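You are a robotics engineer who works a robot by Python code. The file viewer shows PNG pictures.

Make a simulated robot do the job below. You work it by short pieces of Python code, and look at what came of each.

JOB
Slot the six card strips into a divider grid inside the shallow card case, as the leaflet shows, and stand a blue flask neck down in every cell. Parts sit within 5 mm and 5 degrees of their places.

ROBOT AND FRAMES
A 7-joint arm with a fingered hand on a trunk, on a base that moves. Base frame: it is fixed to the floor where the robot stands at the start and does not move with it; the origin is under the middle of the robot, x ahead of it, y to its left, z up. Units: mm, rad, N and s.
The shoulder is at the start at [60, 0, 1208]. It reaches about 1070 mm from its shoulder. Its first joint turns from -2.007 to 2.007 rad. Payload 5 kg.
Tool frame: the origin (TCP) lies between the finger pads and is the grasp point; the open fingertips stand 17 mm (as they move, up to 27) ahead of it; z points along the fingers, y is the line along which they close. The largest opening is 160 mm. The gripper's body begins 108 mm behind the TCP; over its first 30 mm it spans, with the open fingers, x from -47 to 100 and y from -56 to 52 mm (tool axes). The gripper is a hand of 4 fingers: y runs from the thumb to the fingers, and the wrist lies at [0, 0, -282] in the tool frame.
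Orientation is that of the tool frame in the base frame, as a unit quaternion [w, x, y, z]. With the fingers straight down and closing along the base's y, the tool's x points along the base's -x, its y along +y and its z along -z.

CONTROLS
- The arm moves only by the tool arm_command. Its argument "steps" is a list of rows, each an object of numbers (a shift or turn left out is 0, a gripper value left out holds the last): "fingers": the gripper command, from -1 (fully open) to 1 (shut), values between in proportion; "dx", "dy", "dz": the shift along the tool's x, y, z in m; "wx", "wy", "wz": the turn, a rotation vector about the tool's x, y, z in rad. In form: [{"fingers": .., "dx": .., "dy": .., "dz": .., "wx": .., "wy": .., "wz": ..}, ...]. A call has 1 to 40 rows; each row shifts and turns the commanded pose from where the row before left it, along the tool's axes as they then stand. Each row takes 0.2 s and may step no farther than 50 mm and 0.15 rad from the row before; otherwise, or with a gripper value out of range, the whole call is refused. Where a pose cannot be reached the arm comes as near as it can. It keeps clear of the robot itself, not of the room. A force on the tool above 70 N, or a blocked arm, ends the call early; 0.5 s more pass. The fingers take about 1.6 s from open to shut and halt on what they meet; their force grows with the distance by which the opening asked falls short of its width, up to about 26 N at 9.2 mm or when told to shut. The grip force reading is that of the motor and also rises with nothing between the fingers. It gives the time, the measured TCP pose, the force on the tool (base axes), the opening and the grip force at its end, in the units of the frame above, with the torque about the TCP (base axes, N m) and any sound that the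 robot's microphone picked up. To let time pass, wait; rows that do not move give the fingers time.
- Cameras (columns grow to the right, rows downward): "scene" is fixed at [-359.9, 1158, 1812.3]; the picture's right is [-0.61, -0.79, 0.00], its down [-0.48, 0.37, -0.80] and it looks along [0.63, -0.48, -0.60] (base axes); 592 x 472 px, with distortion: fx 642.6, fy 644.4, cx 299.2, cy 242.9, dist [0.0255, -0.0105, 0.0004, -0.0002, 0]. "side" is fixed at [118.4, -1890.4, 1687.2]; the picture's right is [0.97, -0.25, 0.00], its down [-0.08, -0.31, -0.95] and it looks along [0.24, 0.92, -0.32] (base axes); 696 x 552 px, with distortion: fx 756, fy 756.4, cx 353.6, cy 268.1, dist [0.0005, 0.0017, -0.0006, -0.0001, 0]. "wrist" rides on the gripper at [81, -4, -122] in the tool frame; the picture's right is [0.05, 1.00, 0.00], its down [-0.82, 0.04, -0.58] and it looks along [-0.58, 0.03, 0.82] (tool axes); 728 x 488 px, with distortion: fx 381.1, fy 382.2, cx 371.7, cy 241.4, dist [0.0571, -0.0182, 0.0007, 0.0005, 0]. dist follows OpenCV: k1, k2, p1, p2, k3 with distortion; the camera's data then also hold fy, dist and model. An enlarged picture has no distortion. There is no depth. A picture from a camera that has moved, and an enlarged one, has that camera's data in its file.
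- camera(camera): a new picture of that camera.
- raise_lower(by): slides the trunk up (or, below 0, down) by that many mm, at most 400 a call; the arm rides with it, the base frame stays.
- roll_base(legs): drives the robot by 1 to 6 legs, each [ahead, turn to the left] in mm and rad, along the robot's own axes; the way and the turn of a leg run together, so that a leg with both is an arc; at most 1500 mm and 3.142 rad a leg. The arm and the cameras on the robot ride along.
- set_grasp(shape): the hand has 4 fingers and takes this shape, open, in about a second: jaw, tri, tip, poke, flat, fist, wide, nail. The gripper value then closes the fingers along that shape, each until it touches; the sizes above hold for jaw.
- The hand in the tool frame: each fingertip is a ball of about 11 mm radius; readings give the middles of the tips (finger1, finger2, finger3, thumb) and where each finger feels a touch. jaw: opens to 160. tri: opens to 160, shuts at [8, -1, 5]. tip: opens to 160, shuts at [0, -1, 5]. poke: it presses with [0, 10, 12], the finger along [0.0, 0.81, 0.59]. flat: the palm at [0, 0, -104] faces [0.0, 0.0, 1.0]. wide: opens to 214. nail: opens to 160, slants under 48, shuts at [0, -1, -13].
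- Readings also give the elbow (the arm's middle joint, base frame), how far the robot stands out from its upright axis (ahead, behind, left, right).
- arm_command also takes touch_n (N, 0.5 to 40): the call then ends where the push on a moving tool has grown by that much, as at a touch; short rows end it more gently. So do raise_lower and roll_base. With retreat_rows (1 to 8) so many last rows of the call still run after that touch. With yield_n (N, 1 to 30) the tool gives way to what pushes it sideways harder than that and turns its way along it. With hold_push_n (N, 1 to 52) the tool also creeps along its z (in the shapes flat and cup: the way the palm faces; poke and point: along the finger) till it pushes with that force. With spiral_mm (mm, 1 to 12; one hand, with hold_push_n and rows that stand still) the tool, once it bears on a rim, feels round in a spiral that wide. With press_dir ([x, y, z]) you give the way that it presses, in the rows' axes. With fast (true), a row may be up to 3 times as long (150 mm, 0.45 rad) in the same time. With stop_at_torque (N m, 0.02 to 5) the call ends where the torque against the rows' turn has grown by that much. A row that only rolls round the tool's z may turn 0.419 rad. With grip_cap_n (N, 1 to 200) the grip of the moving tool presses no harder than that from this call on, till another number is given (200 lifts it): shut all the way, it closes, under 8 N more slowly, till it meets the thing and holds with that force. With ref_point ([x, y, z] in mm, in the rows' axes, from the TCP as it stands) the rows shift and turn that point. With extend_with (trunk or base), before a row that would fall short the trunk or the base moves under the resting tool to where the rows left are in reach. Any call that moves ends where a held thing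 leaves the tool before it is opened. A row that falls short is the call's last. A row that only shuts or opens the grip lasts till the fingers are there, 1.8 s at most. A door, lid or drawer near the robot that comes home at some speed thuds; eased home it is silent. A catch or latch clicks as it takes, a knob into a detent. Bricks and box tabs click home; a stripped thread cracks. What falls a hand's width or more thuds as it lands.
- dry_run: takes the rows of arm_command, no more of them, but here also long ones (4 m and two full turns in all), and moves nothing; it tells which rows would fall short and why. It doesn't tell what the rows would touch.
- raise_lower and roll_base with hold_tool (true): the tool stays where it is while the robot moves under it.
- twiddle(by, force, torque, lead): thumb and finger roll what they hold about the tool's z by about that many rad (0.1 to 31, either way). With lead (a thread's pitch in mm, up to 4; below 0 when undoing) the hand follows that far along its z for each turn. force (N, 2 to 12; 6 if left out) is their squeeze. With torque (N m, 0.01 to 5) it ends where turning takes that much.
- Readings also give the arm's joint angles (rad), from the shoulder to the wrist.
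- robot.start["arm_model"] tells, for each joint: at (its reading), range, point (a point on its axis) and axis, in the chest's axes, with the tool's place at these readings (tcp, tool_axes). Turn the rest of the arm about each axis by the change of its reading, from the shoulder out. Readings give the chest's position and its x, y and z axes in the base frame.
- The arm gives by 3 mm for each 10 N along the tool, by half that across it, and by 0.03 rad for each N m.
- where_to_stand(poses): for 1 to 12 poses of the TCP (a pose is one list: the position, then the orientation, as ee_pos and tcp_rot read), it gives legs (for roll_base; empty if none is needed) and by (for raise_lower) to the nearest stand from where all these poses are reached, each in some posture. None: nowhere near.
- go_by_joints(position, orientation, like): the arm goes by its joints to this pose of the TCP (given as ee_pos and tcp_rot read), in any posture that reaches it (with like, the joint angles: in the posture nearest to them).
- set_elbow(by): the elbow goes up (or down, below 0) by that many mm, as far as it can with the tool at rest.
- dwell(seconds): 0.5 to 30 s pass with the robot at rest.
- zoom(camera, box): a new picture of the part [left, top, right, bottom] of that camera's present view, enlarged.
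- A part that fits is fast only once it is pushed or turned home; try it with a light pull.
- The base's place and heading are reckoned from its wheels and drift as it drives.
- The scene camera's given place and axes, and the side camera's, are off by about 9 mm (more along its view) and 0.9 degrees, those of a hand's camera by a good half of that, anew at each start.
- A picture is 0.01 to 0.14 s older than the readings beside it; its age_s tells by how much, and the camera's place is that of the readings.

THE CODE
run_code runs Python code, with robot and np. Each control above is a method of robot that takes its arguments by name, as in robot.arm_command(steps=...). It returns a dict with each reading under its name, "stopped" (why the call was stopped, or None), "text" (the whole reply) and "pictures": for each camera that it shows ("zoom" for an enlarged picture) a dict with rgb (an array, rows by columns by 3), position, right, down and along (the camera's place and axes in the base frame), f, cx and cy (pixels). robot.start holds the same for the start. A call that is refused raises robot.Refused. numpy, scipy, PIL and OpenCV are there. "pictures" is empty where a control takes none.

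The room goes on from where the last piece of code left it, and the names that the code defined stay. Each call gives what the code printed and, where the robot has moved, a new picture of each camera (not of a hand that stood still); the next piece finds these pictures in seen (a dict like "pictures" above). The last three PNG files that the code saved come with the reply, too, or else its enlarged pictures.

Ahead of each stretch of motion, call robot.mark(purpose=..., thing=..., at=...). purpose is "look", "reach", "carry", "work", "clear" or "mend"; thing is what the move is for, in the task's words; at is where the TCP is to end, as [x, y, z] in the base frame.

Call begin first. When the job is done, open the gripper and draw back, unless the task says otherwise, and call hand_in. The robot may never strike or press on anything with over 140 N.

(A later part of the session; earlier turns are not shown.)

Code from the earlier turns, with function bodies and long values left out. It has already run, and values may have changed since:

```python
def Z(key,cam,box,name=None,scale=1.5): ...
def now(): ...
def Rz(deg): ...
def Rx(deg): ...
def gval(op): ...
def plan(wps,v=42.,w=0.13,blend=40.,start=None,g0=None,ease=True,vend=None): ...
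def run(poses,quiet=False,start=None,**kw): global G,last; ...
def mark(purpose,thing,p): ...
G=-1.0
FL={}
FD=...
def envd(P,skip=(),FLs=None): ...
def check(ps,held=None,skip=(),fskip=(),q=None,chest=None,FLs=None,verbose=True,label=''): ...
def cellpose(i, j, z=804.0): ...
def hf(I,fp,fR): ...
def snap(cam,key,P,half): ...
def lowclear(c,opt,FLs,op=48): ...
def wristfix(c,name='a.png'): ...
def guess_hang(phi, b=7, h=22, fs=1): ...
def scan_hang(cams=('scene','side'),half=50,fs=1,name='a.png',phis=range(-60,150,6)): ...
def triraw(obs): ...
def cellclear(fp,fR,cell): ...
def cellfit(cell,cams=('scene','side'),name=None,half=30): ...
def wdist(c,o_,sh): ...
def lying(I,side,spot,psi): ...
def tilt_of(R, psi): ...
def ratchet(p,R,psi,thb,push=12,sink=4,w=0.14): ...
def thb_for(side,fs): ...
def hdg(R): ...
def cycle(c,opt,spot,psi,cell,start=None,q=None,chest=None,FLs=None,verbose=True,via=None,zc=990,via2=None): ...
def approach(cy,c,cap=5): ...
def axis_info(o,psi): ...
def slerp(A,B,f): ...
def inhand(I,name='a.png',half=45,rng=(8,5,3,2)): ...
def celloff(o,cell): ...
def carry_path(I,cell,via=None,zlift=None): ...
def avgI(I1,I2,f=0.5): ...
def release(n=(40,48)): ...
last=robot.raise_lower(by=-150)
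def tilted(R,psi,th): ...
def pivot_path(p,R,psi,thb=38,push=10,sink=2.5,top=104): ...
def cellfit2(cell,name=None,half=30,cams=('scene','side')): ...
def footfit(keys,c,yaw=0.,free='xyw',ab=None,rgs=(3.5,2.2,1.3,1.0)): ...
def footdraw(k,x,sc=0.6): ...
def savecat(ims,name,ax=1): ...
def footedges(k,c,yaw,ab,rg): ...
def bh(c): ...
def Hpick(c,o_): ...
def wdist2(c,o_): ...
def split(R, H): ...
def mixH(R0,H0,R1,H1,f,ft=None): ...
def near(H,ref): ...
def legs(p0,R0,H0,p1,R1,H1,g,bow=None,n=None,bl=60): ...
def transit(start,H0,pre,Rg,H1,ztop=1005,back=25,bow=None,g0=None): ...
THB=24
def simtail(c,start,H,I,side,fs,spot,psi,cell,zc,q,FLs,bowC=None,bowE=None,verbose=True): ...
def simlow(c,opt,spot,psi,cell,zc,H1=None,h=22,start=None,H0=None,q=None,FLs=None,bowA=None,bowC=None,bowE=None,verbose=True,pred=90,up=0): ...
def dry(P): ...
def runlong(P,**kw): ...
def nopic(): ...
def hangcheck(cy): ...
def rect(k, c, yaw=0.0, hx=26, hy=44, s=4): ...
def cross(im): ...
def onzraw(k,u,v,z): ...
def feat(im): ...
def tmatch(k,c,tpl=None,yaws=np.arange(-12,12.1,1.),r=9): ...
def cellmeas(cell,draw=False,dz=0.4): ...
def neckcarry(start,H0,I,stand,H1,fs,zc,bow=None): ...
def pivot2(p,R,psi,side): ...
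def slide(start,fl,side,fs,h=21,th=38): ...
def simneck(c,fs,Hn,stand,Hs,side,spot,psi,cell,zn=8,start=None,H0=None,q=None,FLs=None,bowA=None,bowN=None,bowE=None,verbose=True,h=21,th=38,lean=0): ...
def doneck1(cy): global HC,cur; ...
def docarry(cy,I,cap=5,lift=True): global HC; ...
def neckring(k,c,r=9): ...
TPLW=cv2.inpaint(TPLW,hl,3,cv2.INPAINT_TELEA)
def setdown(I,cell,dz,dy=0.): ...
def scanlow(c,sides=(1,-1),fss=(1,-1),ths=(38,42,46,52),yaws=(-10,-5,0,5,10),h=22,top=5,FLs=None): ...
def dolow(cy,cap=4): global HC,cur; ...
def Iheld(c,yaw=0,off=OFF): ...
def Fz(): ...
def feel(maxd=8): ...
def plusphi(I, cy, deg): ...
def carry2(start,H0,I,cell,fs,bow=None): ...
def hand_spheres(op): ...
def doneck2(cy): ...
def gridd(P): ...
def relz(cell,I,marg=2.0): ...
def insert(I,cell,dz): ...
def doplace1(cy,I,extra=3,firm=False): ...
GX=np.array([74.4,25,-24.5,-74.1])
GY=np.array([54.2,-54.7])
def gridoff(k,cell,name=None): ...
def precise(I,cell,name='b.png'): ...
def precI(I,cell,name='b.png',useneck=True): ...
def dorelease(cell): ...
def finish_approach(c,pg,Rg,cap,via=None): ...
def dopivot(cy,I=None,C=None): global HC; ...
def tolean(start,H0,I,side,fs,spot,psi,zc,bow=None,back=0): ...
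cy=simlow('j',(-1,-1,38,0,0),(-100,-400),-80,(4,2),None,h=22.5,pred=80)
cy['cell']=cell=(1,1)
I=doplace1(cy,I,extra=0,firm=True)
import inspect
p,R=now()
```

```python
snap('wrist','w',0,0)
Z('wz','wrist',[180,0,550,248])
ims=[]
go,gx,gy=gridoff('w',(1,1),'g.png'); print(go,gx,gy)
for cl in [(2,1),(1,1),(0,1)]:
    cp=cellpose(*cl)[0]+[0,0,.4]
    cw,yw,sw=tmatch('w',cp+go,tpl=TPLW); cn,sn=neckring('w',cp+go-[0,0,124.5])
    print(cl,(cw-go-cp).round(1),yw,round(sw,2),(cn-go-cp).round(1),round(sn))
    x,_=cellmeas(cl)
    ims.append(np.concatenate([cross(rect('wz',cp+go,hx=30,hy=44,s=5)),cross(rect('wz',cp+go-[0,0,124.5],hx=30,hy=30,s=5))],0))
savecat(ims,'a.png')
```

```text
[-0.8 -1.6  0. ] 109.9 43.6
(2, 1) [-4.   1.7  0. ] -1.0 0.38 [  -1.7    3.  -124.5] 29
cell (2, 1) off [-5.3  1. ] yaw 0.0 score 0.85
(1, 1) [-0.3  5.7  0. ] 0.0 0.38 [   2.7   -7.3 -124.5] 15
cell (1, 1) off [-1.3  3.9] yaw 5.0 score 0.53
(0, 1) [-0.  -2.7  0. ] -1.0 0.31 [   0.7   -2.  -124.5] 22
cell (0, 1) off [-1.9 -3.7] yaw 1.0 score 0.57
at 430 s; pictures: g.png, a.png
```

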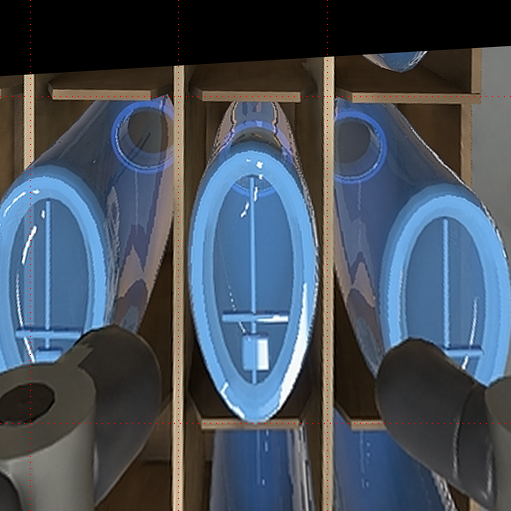

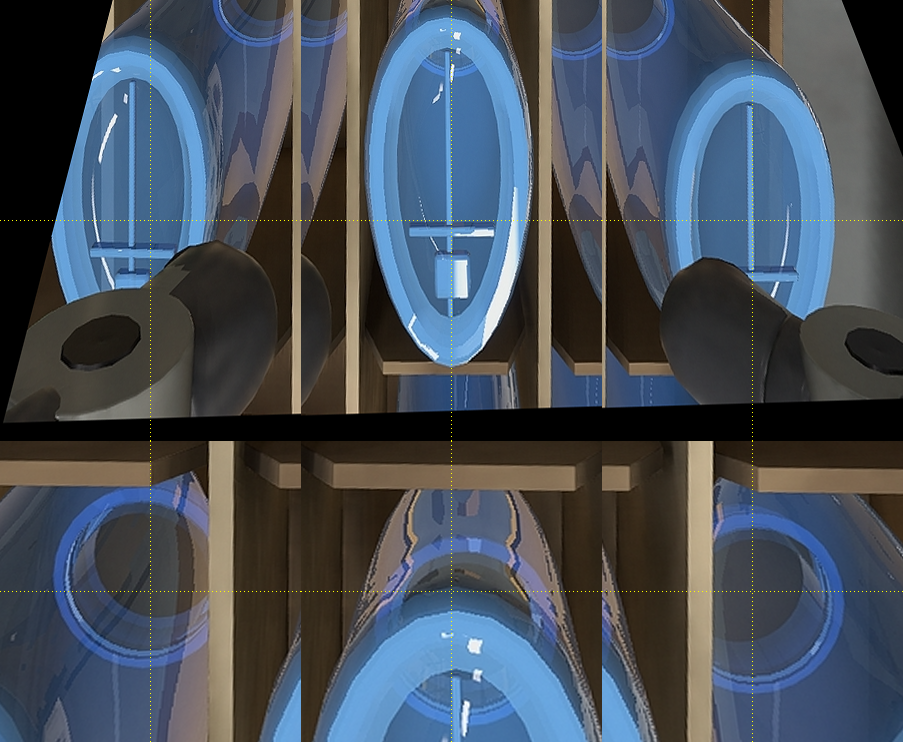

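```python
print(last['touch'],last['force'],last['fingertips'])
for z in range(0,141,10):
    m=abs(FD[:,2]-z)<1.5
    if m.any(): print(z,FD[m,0].min().round(1),FD[m,0].max().round(1),abs(FD[m,1]).max().round(1))
print(GX,GY)
p,R=now(); print(p,R.round(3))
for t in last['fingertips']: print((p+R@np.array(t)).round(1))
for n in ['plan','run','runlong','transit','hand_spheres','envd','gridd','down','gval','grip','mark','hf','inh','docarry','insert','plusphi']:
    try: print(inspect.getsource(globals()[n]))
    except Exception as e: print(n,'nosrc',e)
```

```text
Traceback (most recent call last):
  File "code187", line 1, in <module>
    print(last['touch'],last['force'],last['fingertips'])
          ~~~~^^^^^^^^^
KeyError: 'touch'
at 430 s; pictures: none, as the robot has not moved
```

```python
print(last.get('touch'),last['force'],last['fingertips'])
for z in range(0,141,10):
    m=abs(FD[:,2]-z)<1.5
    if m.any(): print(z,FD[m,0].min().round(1),FD[m,0].max().round(1),abs(FD[m,1]).max().round(1))
print(GX,GY)
p,R=now(); print(p,R.round(3))
for t in last['fingertips']: print((p+R@np.array(t)).round(1))
```

```text
None [0.1, -1.0, 0.7] [[29.3, 123.1, -13.7], [0.5, 33.6, 6.5], [-30.6, 123.3, -13.0], [0.3, -37.0, 3.4]]
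0 -33.0 32.6 16.6
10 -34.0 34.0 17.5
20 -34.4 37.4 18.0
40 -35.4 51.0 19.7
50 -36.1 55.6 20.4
70 -36.8 57.4 20.7
110 -34.5 46.8 19.4
120 -27.6 28.9 17.6
140 -16.0 16.0 16.0
[ 74.4  25.  -24.5 -74.1] [ 54.2 -54.7]
[ 50.82   1.5  965.8 ] [[-0.    1.    0.04]
 [ 0.99  0.01 -0.12]
 [-0.12  0.04 -0.99]]
[173.1  33.3 981.3]
[ 84.7   1.5 960.7]
[173.6 -26.3 987.5]
[ 14.    1.1 960.8]
at 430 s; pictures: none, as the robot has not moved
```

```python
def trio(cells,name='a.png'):
    snap('wrist','w',0,0); ims=[]
    go,gx,gy=gridoff('w',cells[len(cells)//2]); print(go,gx,gy)
    for cl in cells:
        cp=cellpose(*cl)[0]+[0,0,.4]
        cw,yw,sw=tmatch('w',cp+go,tpl=TPLW); cn,sn=neckring('w',cp+go-[0,0,124.5],r=11)
        print(cl,'foot',(cw-go-cp)[:2].round(1),yw,round(sw,2),'neck',(cn-go-cp)[:2].round(1),round(sn))
        x,_=cellmeas(cl)
        ims.append(np.concatenate([cross(rect('w',cp+go,hx=30,hy=44,s=4)),cross(rect('w',cp+go-[0,0,124.5],hx=30,hy=30,s=4))],0))
    if name: savecat(ims,name)
p,R=now(); mark('clear','blue flask',p+[0,0,15])
run(plan([(p+[0,0,15],R,gval(48))],v=8))
trio([(2,1),(1,1),(0,1)])
```

```text
pos [ 51.2   1.4 980. ] op 46.5 grip 0.1 F [0.9 0.3 0.5] err [ 0.4 -0.1 -0.8] rot [0. 0. 0.] q [-0.17  0.41  0.03  2.06 -0.42  0.76  0.17]
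[-2.2  1.   0. ] 111.1 35.4
(2, 1) foot [-0.3  2.3] -1.0 0.51 neck [-1.3  2.7] 27
cell (2, 1) off [-2.7  1.7] yaw 0.0 score 0.85
(1, 1) foot [-0.3  6. ] 0.0 0.45 neck [ 2.3 -7.7] 17
cell (1, 1) off [-1.3  3.9] yaw 5.0 score 0.53
(0, 1) foot [-0.7 -2.7] 0.0 0.46 neck [-0.3 -2.3] 22
cell (0, 1) off [-1.9 -3.7] yaw 1.0 score 0.83
at 431 s; pictures: scene, wrist, side, a.png
```

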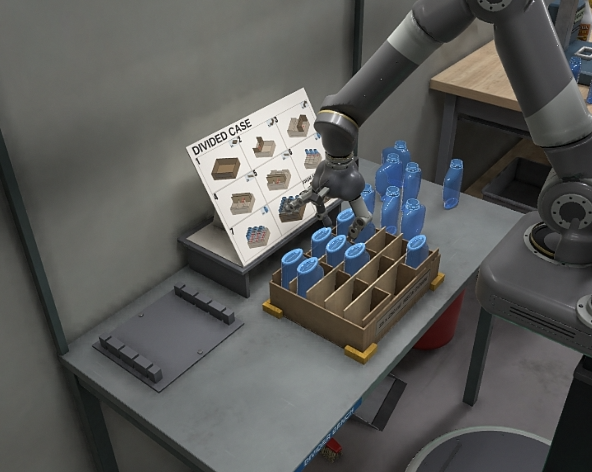

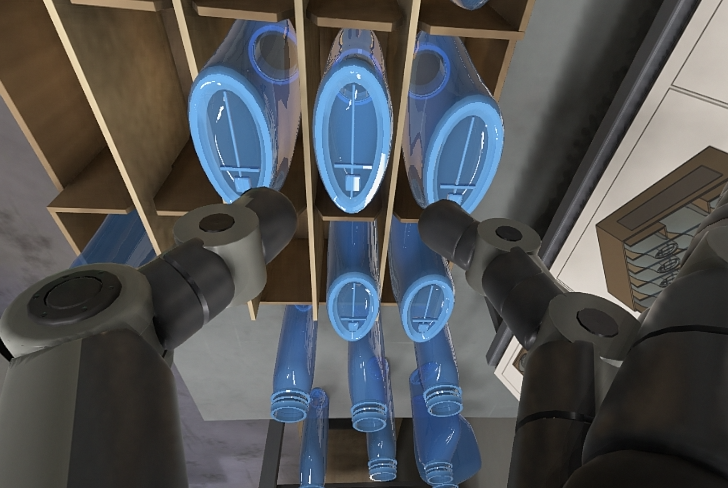

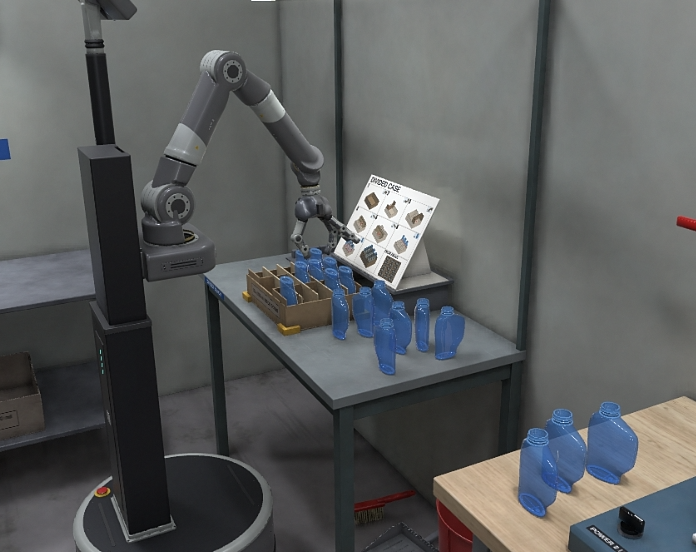

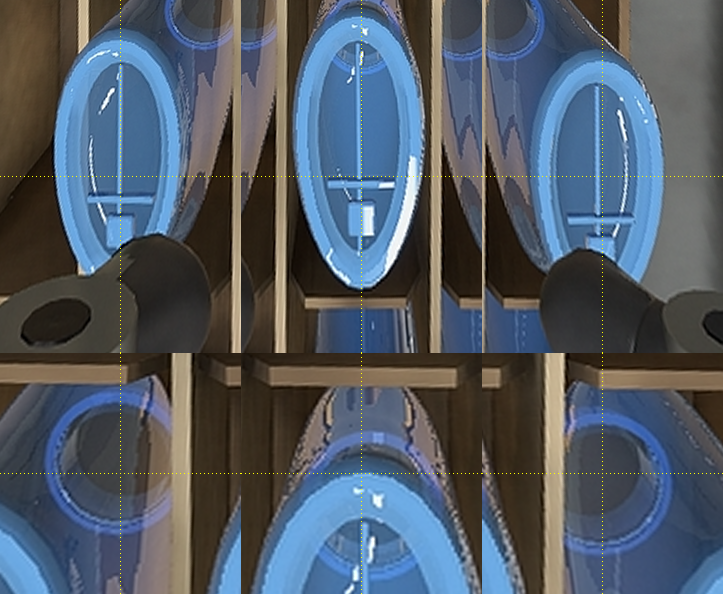

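```python
p,R=now(); tp=np.array([0,-1,5.])
def tipat(x,y,z,R=R): return np.array([x,y,z])-R@tp
FL['j']=(np.array([49.5,16,945.3]),Rx(-6)@cellpose(1,1)[1]) if 'Rx' in globals() else FL['j']
print(FL['j'][0]+FL['j'][1]@[0,0,124.5])
x0=50.3
M1=plan([(tipat(x0,40,975),R,gval(20),20),(tipat(x0,66,966),R,1.0,12),(tipat(x0,66,937),R,1.0,6),(tipat(x0,45.5,937.5),R,1.0)],v=10,vend=4.)
check(M1,skip=('case',)); 
for p_,R_,g in M1:
    S=hand_spheres(80*(1-g)); P=p_+S[:,:3]@R_.T; D=envd(P,('case',)); D['grid']=gridd(P)
    print((p_+R_@tp).round(1),round(g,2),sorted([(round(float((v-S[:,3]).min()),1),k) for k,v in D.items()])[:4])
```

```text
[ 49.5    2.99 821.48]
 n 14 ikerr 0.000 margin 0.50 j4 q [-0.26  0.51  0.03  2.04 -0.43  0.7   0.31] [(-9.7, 'hand', 'j', 13), (8.1, 'hand', 'o', 13), (8.2, 'hand', 'g', 13), (12.3, 'hand', 'l', 9)]
[ 50.4   4.  975. ] 0.43 [(16.4, 'g'), (20.1, 'o'), (21.4, 'j'), (55.0, 'leaf')]
[ 50.4  10.4 975. ] 0.49 [(16.6, 'g'), (20.1, 'o'), (20.3, 'j'), (55.0, 'leaf')]
[ 50.4  20.1 975. ] 0.57 [(17.2, 'g'), (19.9, 'j'), (20.1, 'o'), (54.0, 'n')]
[ 50.3  29.7 974.9] 0.66 [(18.9, 'g'), (19.5, 'j'), (20.1, 'o'), (48.8, 'n')]
[ 50.3  39.3 974. ] 0.75 [(19.2, 'j'), (21.5, 'o'), (21.6, 'g'), (44.0, 'n')]
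[ 50.3  48.7 971.9] 0.83 [(18.6, 'j'), (24.3, 'o'), (25.5, 'g'), (39.4, 'n')]
[ 50.3  57.7 968.6] 0.92 [(18.3, 'j'), (29.2, 'o'), (30.4, 'g'), (30.4, 'l')]
[ 50.3  64.4 961.9] 0.98 [(15.8, 'j'), (20.8, 'l'), (29.3, 'n'), (31.8, 'o')]
[ 50.3  66.  952.5] 1.0 [(11.0, 'j'), (14.8, 'l'), (23.5, 'n'), (29.1, 'o')]
[ 50.3  66.  942.9] 1.0 [(7.4, 'j'), (12.3, 'l'), (17.2, 'n'), (23.4, 'g')]
[ 50.3  59.9 937.1] 1.0 [(1.2, 'j'), (16.5, 'g'), (17.1, 'l'), (17.6, 'o')]
[ 50.3  52.7 937.3] 1.0 [(-5.0, 'j'), (11.8, 'g'), (12.6, 'o'), (19.6, 'grid')]
[ 50.3  47.9 937.4] 1.0 [(-7.9, 'j'), (9.3, 'g'), (9.6, 'o'), (20.4, 'grid')]
[ 50.3  45.5 937.5] 1.0 [(-9.7, 'j'), (8.1, 'o'), (8.2, 'g'), (21.1, 'grid')]
at 431 s; pictures: none, as the robot has not moved
```

```python
M1=plan([(tipat(x0,40,975),R,gval(12),20),(tipat(x0,66,966),R,1.0,12),(tipat(x0,66,937),R,1.0,6),(tipat(x0,58,937),R,1.0,3)],v=9,vend=3.)
M1=M1+plan([(tipat(x0,46,937.5),R,1.0)],start=M1[-1][:2],g0=1.0,v=3,ease=False)
mark('mend','blue flask',M1[-1][0])
run(M1,grip_cap_n=3); print(last.get('touch'),last['fingertips'])
trio([(2,1),(1,1),(0,1)])
```

```text
pos [ 52.3  47.8 942.5] op 0.1 grip 3.4 F [ 0.2 -0.1 -0.4] err [ 1.3  1.2 -0. ] rot [0. 0. 0.] q [-0.26  0.51  0.03  2.04 -0.43  0.69  0.31]
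None [[30.0, 109.9, -4.8], [0.3, 8.0, 7.0], [-30.2, 109.5, -3.9], [0.2, -11.2, 3.8]]
[-1.2 -0.4  0. ] 88.3 29.3
(2, 1) foot [4.4 7. ] 11.0 0.05 neck [-2.   2.3] 6
cell (2, 1) off [-2.7  1.7] yaw 0.0 score 0.84
(1, 1) foot [ 3.1 -4.9] 1.0 0.53 neck [ 2.  -1.7] 9
cell (1, 1) off [ 1.9 -8. ] yaw -1.0 score 0.13
(0, 1) foot [-0.7 -2.3] 0.0 0.23 neck [-0.3 -2.7] 5
cell (0, 1) off [-1.9 -3.7] yaw 1.0 score 0.54
at 435 s; pictures: scene, wrist, side, a.png
```

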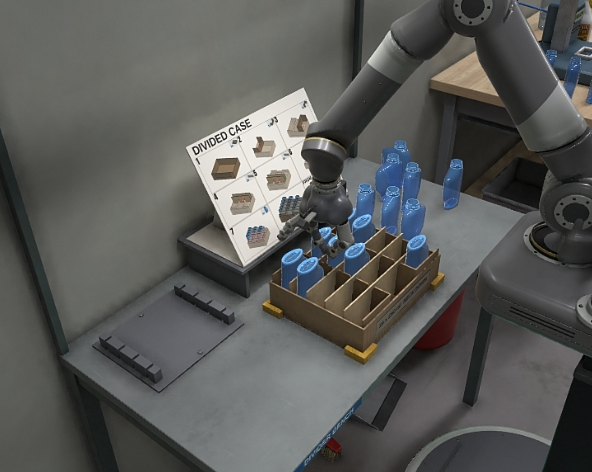

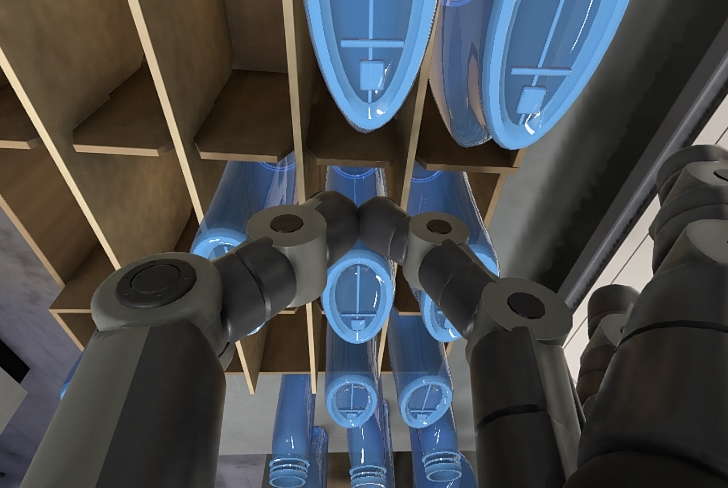

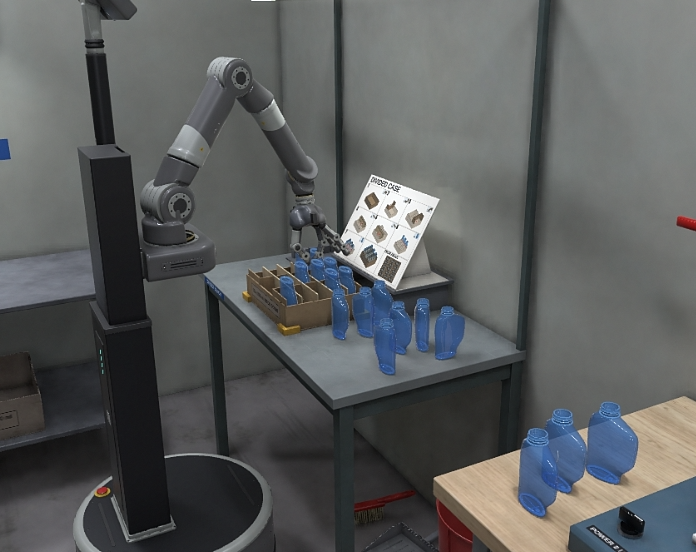

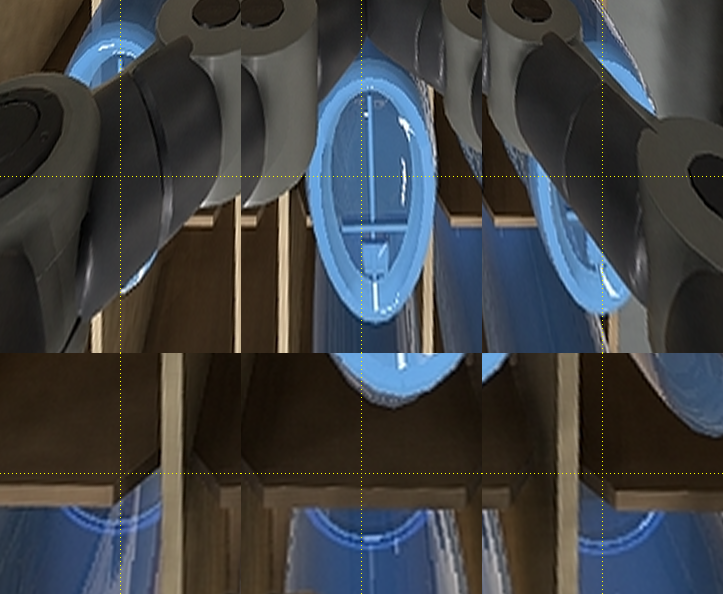

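```python
FL['j']=(np.array([51.,8.4,944.4]),cellpose(1,1)[1])
for cl in [(4,2),(4,1),(2,2),(2,0),(3,2),(3,1),(3,0)]:
    o=[]
    for fs in (1,-1):
        for side in (1,-1):
            I2=guess_hang(180-150-THB if side*fs==-1 else -(180-150-THB),b=8,h=22,fs=fs); o.append((fs,side,relz(cl,I2)))
    print(cl,o)
print(THB)
F_=dict(FL)
for c in 'efckabd':
    print('--',c); scanlow(c,FLs=F_,top=6); F_.pop(c)
```

```text
(4, 2) [(1, 1, np.float64(-0.5)), (1, -1, np.float64(-0.5)), (-1, 1, np.float64(11.5)), (-1, -1, np.float64(16.5))]
(4, 1) [(1, 1, np.float64(-0.5)), (1, -1, np.float64(-0.5)), (-1, 1, np.float64(36.5)), (-1, -1, np.float64(37.5))]
(2, 2) [(1, 1, np.float64(37.5)), (1, -1, np.float64(36.5)), (-1, 1, np.float64(37.5)), (-1, -1, np.float64(36.5))]
(2, 0) [(1, 1, np.float64(37.5)), (1, -1, np.float64(37.5)), (-1, 1, np.float64(36.5)), (-1, -1, np.float64(37.5))]
(3, 2) [(1, 1, np.float64(-0.5)), (1, -1, np.float64(-0.5)), (-1, 1, np.float64(34.5)), (-1, -1, np.float64(38.5))]
(3, 1) [(1, 1, np.float64(36.5)), (1, -1, np.float64(36.5)), (-1, 1, np.float64(37.5)), (-1, -1, np.float64(37.5))]
(3, 0) [(1, 1, np.float64(36.5)), (1, -1, np.float64(36.5)), (-1, 1, np.float64(36.5)), (-1, -1, np.float64(37.5))]
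24
-- e
e -17.2 c (-1, 1, 38, 0, -10) -91 655
e -17.8 case (1, 1, 38, 0, 10) -71 462
e -18.1 c (-1, -1, 38, 0, 10) 109 704
e -19.1 c (-1, -1, 38, 0, -10) 89 658
e -21.0 case (1, 1, 38, 0, 5) -76 476
e -21.1 c (-1, 1, 38, 0, -5) -86 668
-- f
f 18.8 k (1, -1, 38, 0, -5) -100 565
f 31.1 case (1, -1, 38, 0, -10) -105 551
f 7.1 k (1, -1, 38, 0, 0) -95 579
f 3.1 k (1, -1, 38, 0, 10) -85 604
f 0.9 k (1, -1, 38, 0, 5) -90 592
f -6.5 d (1, 1, 38, 0, 0) 85 582
-- c
c 0.5 b (-1, -1, 38, 0, 0) -83 554
c -2.3 k (-1, -1, 38, 0, 5) -78 541
c -5.4 b (-1, -1, 38, 0, -5) -88 567
c -10.1 b (-1, 1, 38, 0, 5) 102 545
c -11.7 b (-1, 1, 38, 0, 0) 97 557
c -9.7 b (-1, -1, 38, 0, -10) -93 581
-- k
k 42.7 b (1, 1, 38, 0, 0) -88 525
k 11.4 b (1, -1, 38, 0, 0) 92 528
k 49.8 b (1, 1, 38, 0, 5) -83 514
k 43.9 b (1, 1, 38, 0, -5) -93 538
k 14.5 b (1, -1, 38, 0, 5) 97 517
k 56.9 b (1, 1, 38, 0, 10) -78 504
-- a
a -6.2 b (-1, -1, 52, 0, 10) 11 672
a -9.2 b (-1, -1, 46, 0, 10) 11 675
a -12.1 b (-1, 1, 38, 0, 0) 181 655
a -11.2 b (-1, -1, 52, 0, 5) 6 656
a -11.2 b (-1, -1, 52, 0, -5) -4 627
a -11.5 b (-1, -1, 42, 0, -5) -4 640
-- b
b 80.6 d (-1, -1, 38, 0, -5) 64 759
b 77.3 d (-1, 1, 38, 0, -5) 244 755
b 78.8 d (-1, -1, 38, 0, -10) 59 743
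b 74.4 d (-1, 1, 38, 0, -10) 239 739
b -4.9 leaf (1, 1, 38, 0, 10) -101 673
b -17.9 leaf (1, 1, 38, 0, 5) -106 688
-- d
d -0.6 leaf (1, -1, 38, 0, -10) -90 695
d -2.5 leaf (1, -1, 38, 0, -5) -85 708
d -5.7 leaf (1, -1, 38, 0, 0) -80 722
d -9.7 leaf (1, -1, 38, 0, 5) -75 734
d -13.8 leaf (1, -1, 38, 0, 10) -70 745
d -28.0 m (-1, -1, 38, 0, 0) -80 550
at 435 s; pictures: none, as the robot has not moved
```

```python
p,R=now(); pup=p+[0,4,42]
for args in [(1,-80,(-122,-520),-90,-1,(-124,-528),90),(1,-80,(-100,-392),-80,1,(-100,-400),-80),(-1,100,(-122,-520),90,-1,(-124,-528),90)]:
    print(args); fs,Hn,stand,Hs,side,spot,psi=args
    c_=simneck('e',fs,Hn,stand,Hs,side,spot,psi,(4,2),zn=150,th=42,h=21,start=(pup,R))
```

```text
(1, -80, (-122, -520), -90, -1, (-124, -528), 90)
A n 24 ikerr 0.000 margin 0.55 j4 q [-0.03  0.64 -0.59  1.83  0.22  0.95  1.94] [(21.1, 'hand', 'e', 23)]
B n 3 ikerr 0.000 margin 0.73 j4 q [-0.01  0.7  -0.55  1.84  0.28  0.88  1.93] [(13.0, 'hand', 'd', 1), (18.0, 'hand', 'f', 1)]
N n 19 ikerr 0.000 margin 0.73 j4 q [ 0.53  0.74 -0.63  1.8   0.34  0.93  1.44] [(19.7, 'hand', 'd', 0), (23.2, 'hand', 'f', 0)]
S n 11 ikerr 0.000 margin 0.77 j4 q [ 0.99  1.38 -0.37  0.91 -0.06  2.    1.08] [(9.5, 'hand', 'table', 10)]
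  own flask [np.float64(4.8), np.float64(4.6), np.float64(4.5), np.float64(4.9), np.float64(5.8), np.float64(6.7), np.float64(4.5), np.float64(3.2), np.float64(3.4), np.float64(3.1)]
C n 12 ikerr 0.000 margin 0.54 j4 q [ 0.51  0.84 -0.46  2.02  0.84  0.12  1.48] [(20.0, 'hand', 'table', 0)]
D n 15 ikerr 0.000 margin 0.57 j4 q [ 0.78  0.98 -0.5   1.43  0.15  1.53  1.23] [(18.9, 'hand', 'table', 6)]
  swing (39, 'edge')
E n 22 ikerr 0.095 margin 0.00 j7 q [ 1.38 -0.31  1.8   2.3   0.12  0.97  3.  ] [(13.0, 'flask', 'case', 21), (22.0, 'flask', 'i', 13)]
F dz -0 n 7 ikerr 0.296 margin 0.00 j2 q [ 1.88 -0.31  2.36  2.36  0.36  0.61  3.  ] [(4.8, 'hand', 'case', 6)]
(1, -80, (-100, -392), -80, 1, (-100, -400), -80)
A n 24 ikerr 0.000 margin 0.55 j4 q [-0.03  0.64 -0.59  1.83  0.22  0.95  1.94] [(21.1, 'hand', 'e', 23)]
B n 3 ikerr 0.000 margin 0.73 j4 q [-0.01  0.7  -0.55  1.84  0.28  0.88  1.93] [(13.0, 'hand', 'd', 1), (18.0, 'hand', 'f', 1)]
N n 16 ikerr 0.000 margin 0.48 j4 q [ 0.3   0.57 -0.61  2.09  0.35  0.74  1.5 ] [(19.8, 'hand', 'd', 0), (20.1, 'flask', 'f', 5), (23.2, 'hand', 'f', 0)]
S n 11 ikerr 0.000 margin 0.10 j4 q [ 0.07  0.92 -0.37  2.39  0.87 -0.68  2.22] [(9.5, 'hand', 'table', 10), (24.6, 'hand', 'f', 7)]
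  own flask [np.float64(4.8), np.float64(4.7), np.float64(3.9), np.float64(3.0), np.float64(2.6), np.float64(3.5), np.float64(2.0), np.float64(2.7), np.float64(2.7), np.float64(-2.6)]
C n 13 ikerr 0.000 margin 0.16 j4 q [ 0.84  0.97 -0.16  1.6   0.03  1.28  1.38] [(11.1, 'hand', 'table', 0)]
D n 16 ikerr 0.000 margin 0.26 j4 q [ 0.17  0.59 -0.57  2.31  0.49  0.02  1.86] [(24.2, 'hand', 'table', 8)]
  swing (52, 'k')
E n 19 ikerr 0.232 margin 0.00 j7 q [-0.77  0.05 -0.37  2.38 -0.02  0.79  3.  ] [(13.0, 'flask', 'case', 18), (19.6, 'flask', 'i', 10)]
F dz -0 n 7 ikerr 0.041 margin 0.00 j7 q [-1.09  0.45 -0.73  2.43  0.76  0.58  2.57] [(4.8, 'hand', 'case', 6)]
(-1, 100, (-122, -520), 90, -1, (-124, -528), 90)
A n 11 ikerr 0.000 margin 0.53 j4 q [ 0.45  0.57  0.03  1.82 -0.26  0.88 -0.79] [(21.1, 'hand', 'e', 10), (23.3, 'hand', 'd', 10)]
B n 3 ikerr 0.000 margin 0.74 j4 q [ 0.45  0.63  0.03  1.82 -0.24  0.8  -0.77] [(9.3, 'hand', 'd', 1), (16.8, 'hand', 'leaf', 1), (20.2, 'hand', 'f', 1)]
N n 19 ikerr 0.000 margin 0.67 j2 q [ 0.92  0.65 -0.1   1.79 -0.12  0.82 -1.29] [(0.2, 'hand', 'k', 18), (15.7, 'hand', 'd', 0), (22.7, 'hand', 'leaf', 0)]
S n 11 ikerr 0.000 margin 0.78 j4 q [ 1.16  1.35  0.02  0.9  -0.35  1.91 -1.85] [(-10.5, 'hand', 'k', 3), (-0.1, 'hand', 'table', 10)]
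  own flask [np.float64(4.8), np.float64(4.6), np.float64(4.5), np.float64(4.9), np.float64(5.8), np.float64(6.7), np.float64(4.5), np.float64(3.2), np.float64(3.4), np.float64(3.1)]
C n 12 ikerr 0.000 margin 0.55 j4 q [ 0.59  0.82 -0.36  2.02  0.05  0.09 -0.89] [(-10.0, 'hand', 'k', 10), (1.7, 'hand', 'table', 0)]
D n 15 ikerr 0.000 margin 0.58 j4 q [ 1.12  0.91  0.04  1.43 -0.23  1.4  -1.58] [(-10.3, 'hand', 'k', 11), (18.9, 'hand', 'table', 6)]
  swing (39, 'edge')
E n 22 ikerr 0.000 margin 0.16 j4 q [ 0.2   0.17  0.79  2.29 -0.54  0.95  0.55] [(-1.7, 'hand', 'k', 0), (13.0, 'flask', 'case', 21), (22.0, 'flask', 'i', 13)]
F dz 16 n 6 ikerr 0.000 margin 0.23 j4 q [ 0.04  0.42  0.64  2.34 -0.79  0.71  0.92] [(5.2, 'hand', 'l', 5), (21.4, 'hand', 'case', 5)]
at 435 s; pictures: none, as the robot has not moved
```

```python
for args in [(-1,100,(-122,-380),90,-1,(-124,-388),90),(-1,100,(-122,-400),95,-1,(-124,-408),95),(-1,100,(-110,-370),100,-1,(-110,-378),100)]:
    print(args); fs,Hn,stand,Hs,side,spot,psi=args
    c_=simneck('e',fs,Hn,stand,Hs,side,spot,psi,(4,2),zn=150,th=42,h=21,start=(pup,R))
print(sorted([(round(float(s[2]),1),s.round(1).tolist()) for s in hand_spheres(48)])[-8:])
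```

```text
(-1, 100, (-122, -380), 90, -1, (-124, -388), 90)
A n 11 ikerr 0.000 margin 0.53 j4 q [ 0.45  0.57  0.03  1.82 -0.26  0.88 -0.79] [(21.1, 'hand', 'e', 10), (23.3, 'hand', 'd', 10)]
B n 3 ikerr 0.000 margin 0.74 j4 q [ 0.45  0.63  0.03  1.82 -0.24  0.8  -0.77] [(9.3, 'hand', 'd', 1), (16.8, 'hand', 'leaf', 1), (20.2, 'hand', 'f', 1)]
N n 17 ikerr 0.000 margin 0.41 j4 q [ 0.75  0.45 -0.09  2.16 -0.08  0.62 -1.05] [(15.5, 'hand', 'd', 0), (17.3, 'flask', 'f', 6), (22.5, 'hand', 'leaf', 0)]
S n 11 ikerr 0.000 margin 0.41 j4 q [ 1.12  1.08  0.09  1.54 -0.12  1.41 -1.64] [(-0.1, 'hand', 'table', 10), (9.5, 'hand', 'k', 6)]
  own flask [np.float64(4.8), np.float64(4.6), np.float64(4.5), np.float64(4.9), np.float64(5.8), np.float64(6.7), np.float64(4.5), np.float64(3.2), np.float64(3.4), np.float64(3.1)]
C n 12 ikerr 0.000 margin 0.25 j4 q [ 0.23  0.75 -0.45  2.31  0.2  -0.07 -0.71] [(1.7, 'hand', 'table', 0)]
D n 15 ikerr 0.000 margin 0.27 j4 q [ 1.09  0.7   0.15  1.89 -0.11  1.07 -1.38] [(18.9, 'hand', 'table', 6)]
  swing (39, 'edge')
E n 18 ikerr 0.000 margin 0.15 j4 q [ 0.3   0.19  0.9   2.29 -0.58  0.96  0.58] [(13.0, 'flask', 'case', 17), (20.1, 'flask', 'i', 9)]
F dz 16 n 6 ikerr 0.000 margin 0.23 j4 q [ 0.1   0.44  0.71  2.34 -0.85  0.73  0.96] [(5.2, 'hand', 'l', 5), (21.4, 'hand', 'case', 5)]
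(-1, 100, (-122, -400), 95, -1, (-124, -408), 95)
A n 11 ikerr 0.000 margin 0.53 j4 q [ 0.45  0.57  0.03  1.82 -0.26  0.88 -0.79] [(21.1, 'hand', 'e', 10), (23.3, 'hand', 'd', 10)]
B n 3 ikerr 0.000 margin 0.74 j4 q [ 0.45  0.63  0.03  1.82 -0.24  0.8  -0.77] [(9.3, 'hand', 'd', 1), (16.8, 'hand', 'leaf', 1), (20.2, 'hand', 'f', 1)]
N n 17 ikerr 0.000 margin 0.45 j4 q [ 0.79  0.48 -0.08  2.11 -0.1   0.64 -1.17] [(15.6, 'hand', 'd', 0), (20.4, 'flask', 'f', 5), (22.6, 'hand', 'leaf', 0)]
S n 11 ikerr 0.000 margin 0.45 j4 q [ 1.09  1.12  0.07  1.43 -0.19  1.51 -1.72] [(-1.1, 'hand', 'k', 6), (-0.1, 'hand', 'table', 10)]
  own flask [np.float64(4.8), np.float64(4.6), np.float64(4.5), np.float64(4.9), np.float64(5.8), np.float64(6.7), np.float64(4.5), np.float64(3.2), np.float64(3.4), np.float64(3.1)]
C n 12 ikerr 0.000 margin 0.27 j4 q [ 0.34  0.74 -0.4   2.29  0.18 -0.1  -0.82] [(1.7, 'hand', 'table', 0), (17.5, 'hand', 'k', 2)]
D n 15 ikerr 0.000 margin 0.29 j4 q [ 1.07  0.73  0.12  1.81 -0.16  1.14 -1.47] [(18.9, 'hand', 'table', 6), (21.2, 'hand', 'k', 8)]
  swing (31, 'edge')
E n 19 ikerr 0.000 margin 0.15 j4 q [ 0.28  0.19  0.88  2.29 -0.57  0.95  0.58] [(13.0, 'flask', 'case', 18), (21.1, 'flask', 'i', 10)]
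F dz 16 n 6 ikerr 0.000 margin 0.23 j4 q [ 0.09  0.44  0.7   2.34 -0.85  0.73  0.96] [(5.2, 'hand', 'l', 5), (21.4, 'hand', 'case', 5)]
(-1, 100, (-110, -370), 100, -1, (-110, -378), 100)
A n 11 ikerr 0.000 margin 0.53 j4 q [ 0.45  0.57  0.03  1.82 -0.26  0.88 -0.79] [(21.1, 'hand', 'e', 10), (23.3, 'hand', 'd', 10)]
B n 3 ikerr 0.000 margin 0.74 j4 q [ 0.45  0.63  0.03  1.82 -0.24  0.8  -0.77] [(9.3, 'hand', 'd', 1), (16.8, 'hand', 'leaf', 1), (20.2, 'hand', 'f', 1)]
N n 16 ikerr 0.000 margin 0.41 j4 q [ 0.74  0.45 -0.06  2.15 -0.11  0.62 -1.16] [(15.5, 'flask', 'f', 5), (15.7, 'hand', 'd', 0), (22.7, 'hand', 'leaf', 0)]
S n 11 ikerr 0.000 margin 0.41 j4 q [ 1.03  1.1   0.08  1.48 -0.2   1.47 -1.71] [(-0.1, 'hand', 'table', 10), (16.5, 'hand', 'f', 10), (16.5, 'hand', 'k', 7)]
  own flask [np.float64(4.8), np.float64(4.6), np.float64(4.5), np.float64(4.9), np.float64(5.8), np.float64(6.7), np.float64(4.5), np.float64(3.2), np.float64(3.4), np.float64(3.1)]
C n 12 ikerr 0.000 margin 0.23 j4 q [ 0.27  0.73 -0.4   2.33  0.18 -0.14 -0.82] [(1.7, 'hand', 'table', 0), (3.0, 'hand', 'f', 9)]
D n 15 ikerr 0.000 margin 0.25 j4 q [ 1.03  0.71  0.15  1.86 -0.18  1.11 -1.46] [(3.6, 'hand', 'f', 0), (18.9, 'hand', 'table', 6)]
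  swing (35, 'edge')
E n 18 ikerr 0.000 margin 0.16 j4 q [ 0.28  0.19  0.88  2.29 -0.57  0.95  0.58] [(13.0, 'flask', 'case', 17), (20.1, 'flask', 'i', 9), (22.0, 'hand', 'f', 0)]
F dz 16 n 6 ikerr 0.000 margin 0.23 j4 q [ 0.09  0.44  0.7   2.34 -0.85  0.73  0.96] [(5.2, 'hand', 'l', 5), (21.4, 'hand', 'case', 5)]
[(-9.0, [-30.0, 117.0, -9.0, 11.5]), (-9.0, [30.0, 117.0, -9.0, 11.5]), (-4.3, [0.0, -38.3, -4.3, 11.5]), (-2.1, [0.0, 38.3, -2.1, 11.5]), (4.0, [0.0, -34.5, 4.0, 11.5]), (5.8, [0.0, 34.0, 5.8, 11.0]), (13.2, [0.0, -38.5, 13.2, 4.5]), (13.5, [0.0, 39.0, 13.5, 3.8])]
at 435 s; pictures: none, as the robot has not moved
```

```python
p,R=now(); pup=p+[0,-12,48]
mark('clear','blue flask',pup)
run(plan([(p+[0,7,1],R,1.0,5),(p+[0,7,24],R,1.0,12),(pup,R,gval(30))],v=10),grip_cap_n=5)
trio([(2,1),(1,1),(0,1)])
```

```text
pos [ 49.1  35.2 990.9] op 30.4 grip 0.0 F [-0.  -0.6  0. ] err [-3.2 -0.6  0.4] rot [0. 0. 0.] q [-0.23  0.41  0.04  2.04 -0.43  0.81  0.22]
[-2.   0.4  0. ] 128.0 35.0
(2, 1) foot [-0.6  2.7] -1.0 0.22 neck [-1.3  2.7] 15
cell (2, 1) off [-2.7  1.7] yaw 0.0 score 0.84
(1, 1) foot [ 2.3 -0.6] 1.0 0.62 neck [ 2.  -0.7] 19
cell (1, 1) off [ 0.7 -1.6] yaw 2.0 score 0.46
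(0, 1) foot [-0.3 -2.3] 1.0 0.2 neck [-0.3 -2.7] 14
cell (0, 1) off [-1.9 -3.7] yaw 1.0 score 0.69
at 437 s; pictures: scene, wrist, side, a.png
```

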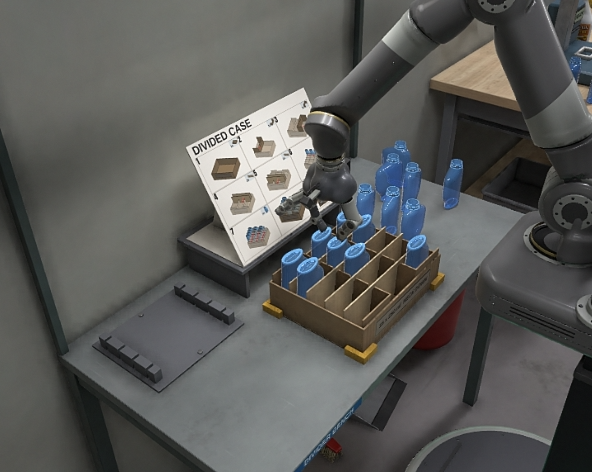

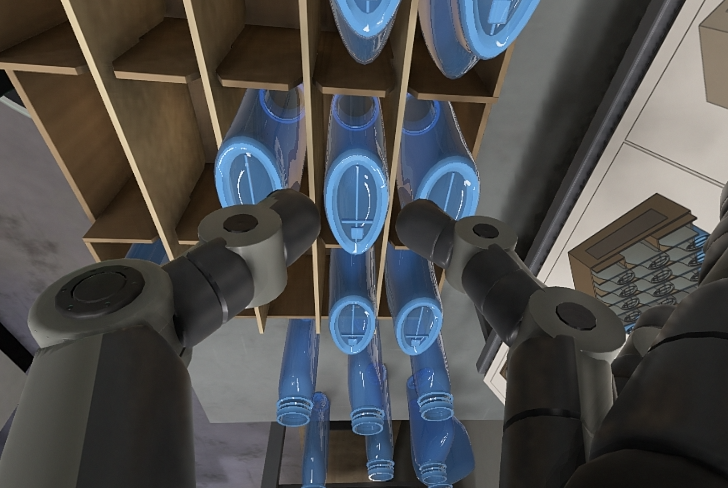

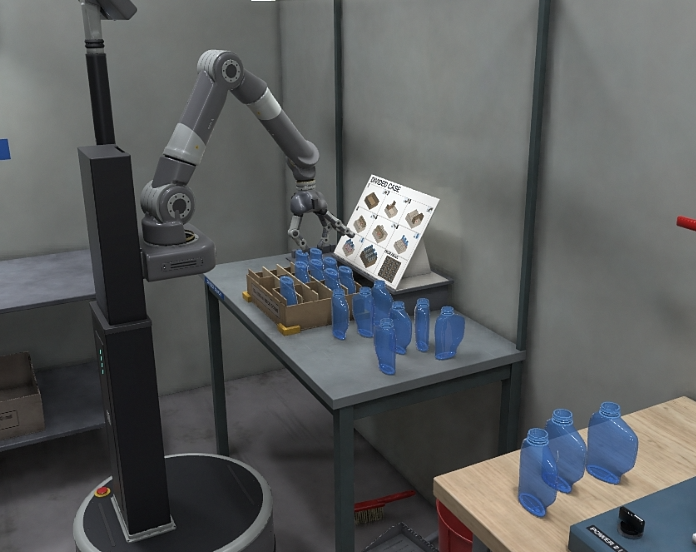

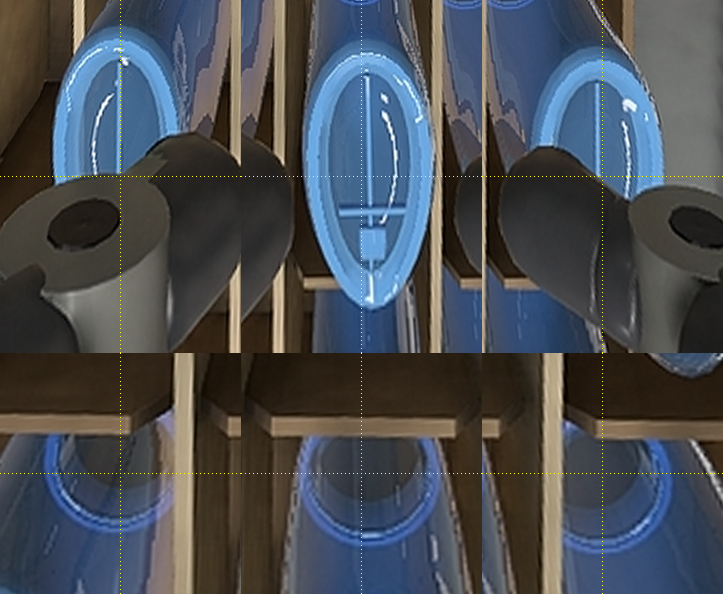

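```python
FL['j']=(np.array([51.7,9.4,944.4]),Rz(1)@cellpose(1,1)[1])
cy=simneck('e',1,-80,(-122,-440),-90,-1,(-124,-448),90,(2,0),zn=150,th=42,h=21)
print([ (p_.round(0).tolist()) for p_,R_,g in cy['A']])
```

```text
A n 24 ikerr 0.000 margin 0.53 j4 q [-0.03  0.64 -0.58  1.83  0.22  0.95  1.94] [(21.1, 'hand', 'e', 23)]
B n 3 ikerr 0.000 margin 0.73 j4 q [-0.01  0.7  -0.55  1.83  0.28  0.88  1.93] [(13.0, 'hand', 'd', 1), (18.0, 'hand', 'f', 1)]
N n 18 ikerr 0.000 margin 0.55 j4 q [ 0.39  0.62 -0.64  2.02  0.37  0.8   1.54] [(19.5, 'hand', 'd', 0), (23.0, 'hand', 'f', 0)]
S n 11 ikerr 0.000 margin 0.55 j4 q [ 0.88  1.21 -0.35  1.32  0.1   1.72  1.15] [(9.5, 'hand', 'table', 10)]
  own flask [np.float64(4.8), np.float64(4.6), np.float64(4.5), np.float64(4.9), np.float64(5.8), np.float64(6.7), np.float64(4.5), np.float64(3.2), np.float64(3.4), np.float64(3.1)]
C n 12 ikerr 0.000 margin 0.36 j4 q [ 0.43  0.76 -0.38  2.2   0.94 -0.04  1.54] [(20.0, 'hand', 'table', 0)]
D n 15 ikerr 0.000 margin 0.38 j4 q [ 0.66  0.85 -0.51  1.71  0.24  1.36  1.27] [(18.9, 'hand', 'table', 6)]
  swing (39, 'edge')
E n 15 ikerr 0.000 margin 0.20 j7 q [-0.49  0.24 -0.59  2.18 -0.19  0.88  2.8 ] [(13.0, 'flask', 'case', 14), (15.4, 'flask', 'h', 14)]
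F dz 38 n 6 ikerr 0.000 margin 0.20 j7 q [-0.41  0.41 -0.51  2.22  0.    0.65  2.77] [(2.8, 'hand', 'i', 5), (19.5, 'hand', 'h', 5)]
[[49.0, 36.0, 1005.0], [49.0, 30.0, 1029.0], [50.0, 16.0, 1028.0], [51.0, 1.0, 1026.0], [52.0, -14.0, 1024.0], [53.0, -29.0, 1022.0], [55.0, -44.0, 1020.0], [56.0, -58.0, 1018.0], [57.0, -73.0, 1016.0], [58.0, -88.0, 1015.0], [59.0, -103.0, 1013.0], [60.0, -118.0, 1011.0], [61.0, -133.0, 1009.0], [63.0, -147.0, 1007.0], [64.0, -162.0, 1005.0], [65.0, -177.0, 1003.0], [66.0, -192.0, 1001.0], [67.0, -207.0, 999.0], [68.0, -221.0, 997.0], [69.0, -236.0, 995.0], [70.0, -251.0, 993.0], [72.0, -266.0, 991.0], [72.0, -276.0, 986.0], [72.0, -277.0, 972.0]]
at 437 s; pictures: none, as the robot has not moved
```

```python
def transit(start,H0,pre,Rg,H1,ztop=1005,back=25,bow=None,g0=None):
    p,R=start; p1=pre-Rg[:,2]*back; p1[2]=max(ztop,p1[2])
    if p[2]>985: p0=p.copy(); w=[]
    else:
        p0=p-R[:,2]*15; p0[2]=max(p0[2]+25,ztop-10); w=[(p0,R,gval(50),30)]
    return plan(w+legs(p0,R,H0,p1,Rg,H1,gval(50),bow)+[(pre,Rg,gval(50))],start=start,g0=(G if p[2]>985 else gval(48)) if g0 is None else g0,v=45,w=0.145)
cy=simneck('e',1,-80,(-122,-520),-90,-1,(-124,-528),90,(2,0),zn=150,th=42,h=21,bowA=(0,0,10))
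doneck1(cy)
```

```text
A n 23 ikerr 0.000 margin 0.53 j4 q [-0.04  0.65 -0.6   1.83  0.23  0.95  1.93] [(21.1, 'hand', 'e', 22)]
B n 3 ikerr 0.000 margin 0.73 j4 q [-0.02  0.7  -0.57  1.83  0.29  0.89  1.91] [(13.0, 'hand', 'd', 1), (18.0, 'hand', 'f', 1)]
N n 19 ikerr 0.000 margin 0.73 j4 q [ 0.52  0.75 -0.64  1.8   0.35  0.93  1.43] [(19.7, 'hand', 'd', 0), (23.2, 'hand', 'f', 0)]
S n 11 ikerr 0.000 margin 0.77 j4 q [ 0.99  1.38 -0.37  0.91 -0.05  2.01  1.08] [(9.5, 'hand', 'table', 10)]
  own flask [np.float64(4.8), np.float64(4.6), np.float64(4.5), np.float64(4.9), np.float64(5.8), np.float64(6.7), np.float64(4.5), np.float64(3.2), np.float64(3.4), np.float64(3.1)]
C n 12 ikerr 0.000 margin 0.54 j4 q [ 0.5   0.84 -0.46  2.02  0.86  0.12  1.46] [(20.0, 'hand', 'table', 0)]
D n 15 ikerr 0.000 margin 0.57 j4 q [ 0.78  0.98 -0.51  1.43  0.16  1.53  1.22] [(18.9, 'hand', 'table', 6)]
  swing (39, 'edge')
E n 17 ikerr 0.000 margin 0.22 j7 q [-0.53  0.25 -0.64  2.18 -0.17  0.88  2.78] [(13.0, 'flask', 'case', 16), (15.4, 'flask', 'h', 16)]
F dz 38 n 6 ikerr 0.000 margin 0.22 j7 q [-0.44  0.41 -0.55  2.22  0.03  0.66  2.74] [(2.8, 'hand', 'i', 5), (19.5, 'hand', 'h', 5)]
pos [  74.8 -277.7  972.4] op 48.9 grip 0.1 F [-0.1 -0.3  0. ] err [ 2.3 -0.5  0.8] rot [ 0.2  0.3 -0.1] q [-0.03  0.65 -0.59  1.81  0.22  0.96  1.93]
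neck [  74.5 -268.6  940.1] off [0.  8.2] (0.17, 72) free z [  74.5 -268.8  940.5]
shift [-5.1 -0.9  0.1]
pos [  73.1 -271.7  936.7] op 45.8 grip 0.0 F [-0.5  0.9  0.3] err [ 0.6  0.3 -1.8] rot [-0.2 -0.2 -0.1] q [-0.02  0.7  -0.56  1.84  0.29  0.87  1.94]
pos [  73.1 -271.5  937. ] op 29.2 grip 5.4 F [-0.9 -0.2 -0.1] q [-0.03  0.7  -0.56  1.84  0.29  0.87  1.94] touch: [None, [1.9, 15.9, 5.3], None, [1.5, -15.8, 4.0]]
 n 19 ikerr 0.000 margin 0.72 j4 q [ 0.52  0.75 -0.63  1.8   0.35  0.92  1.44] [(15.8, 'hand', 'd', 0), (19.6, 'hand', 'f', 0)]
pos [-121.4 -519.5  937.7] op 27.4 grip 4.5 F [ 1.4 -0.7 -0.2] err [0.5 0.4 1.2] rot [-0.1 -0.2  0.3] q [ 0.52  0.75 -0.64  1.79  0.36  0.93  1.44] touch: [None, [2.5, 16.1, 6.0], None, [1.0, -16.8, 3.7]]
fixed [ 1.4 -9.4  0.1] [-0.7 -0.4 -2.5] {'n': {'sc_': 58, 'si_': 120}, 'med': 0.36, 'grow': -0.93} all [ 1.3 -9.4  0.1] [-0.7 -0.3 -2.4]
at 449 s; pictures: scene, wrist, side, a.png
```

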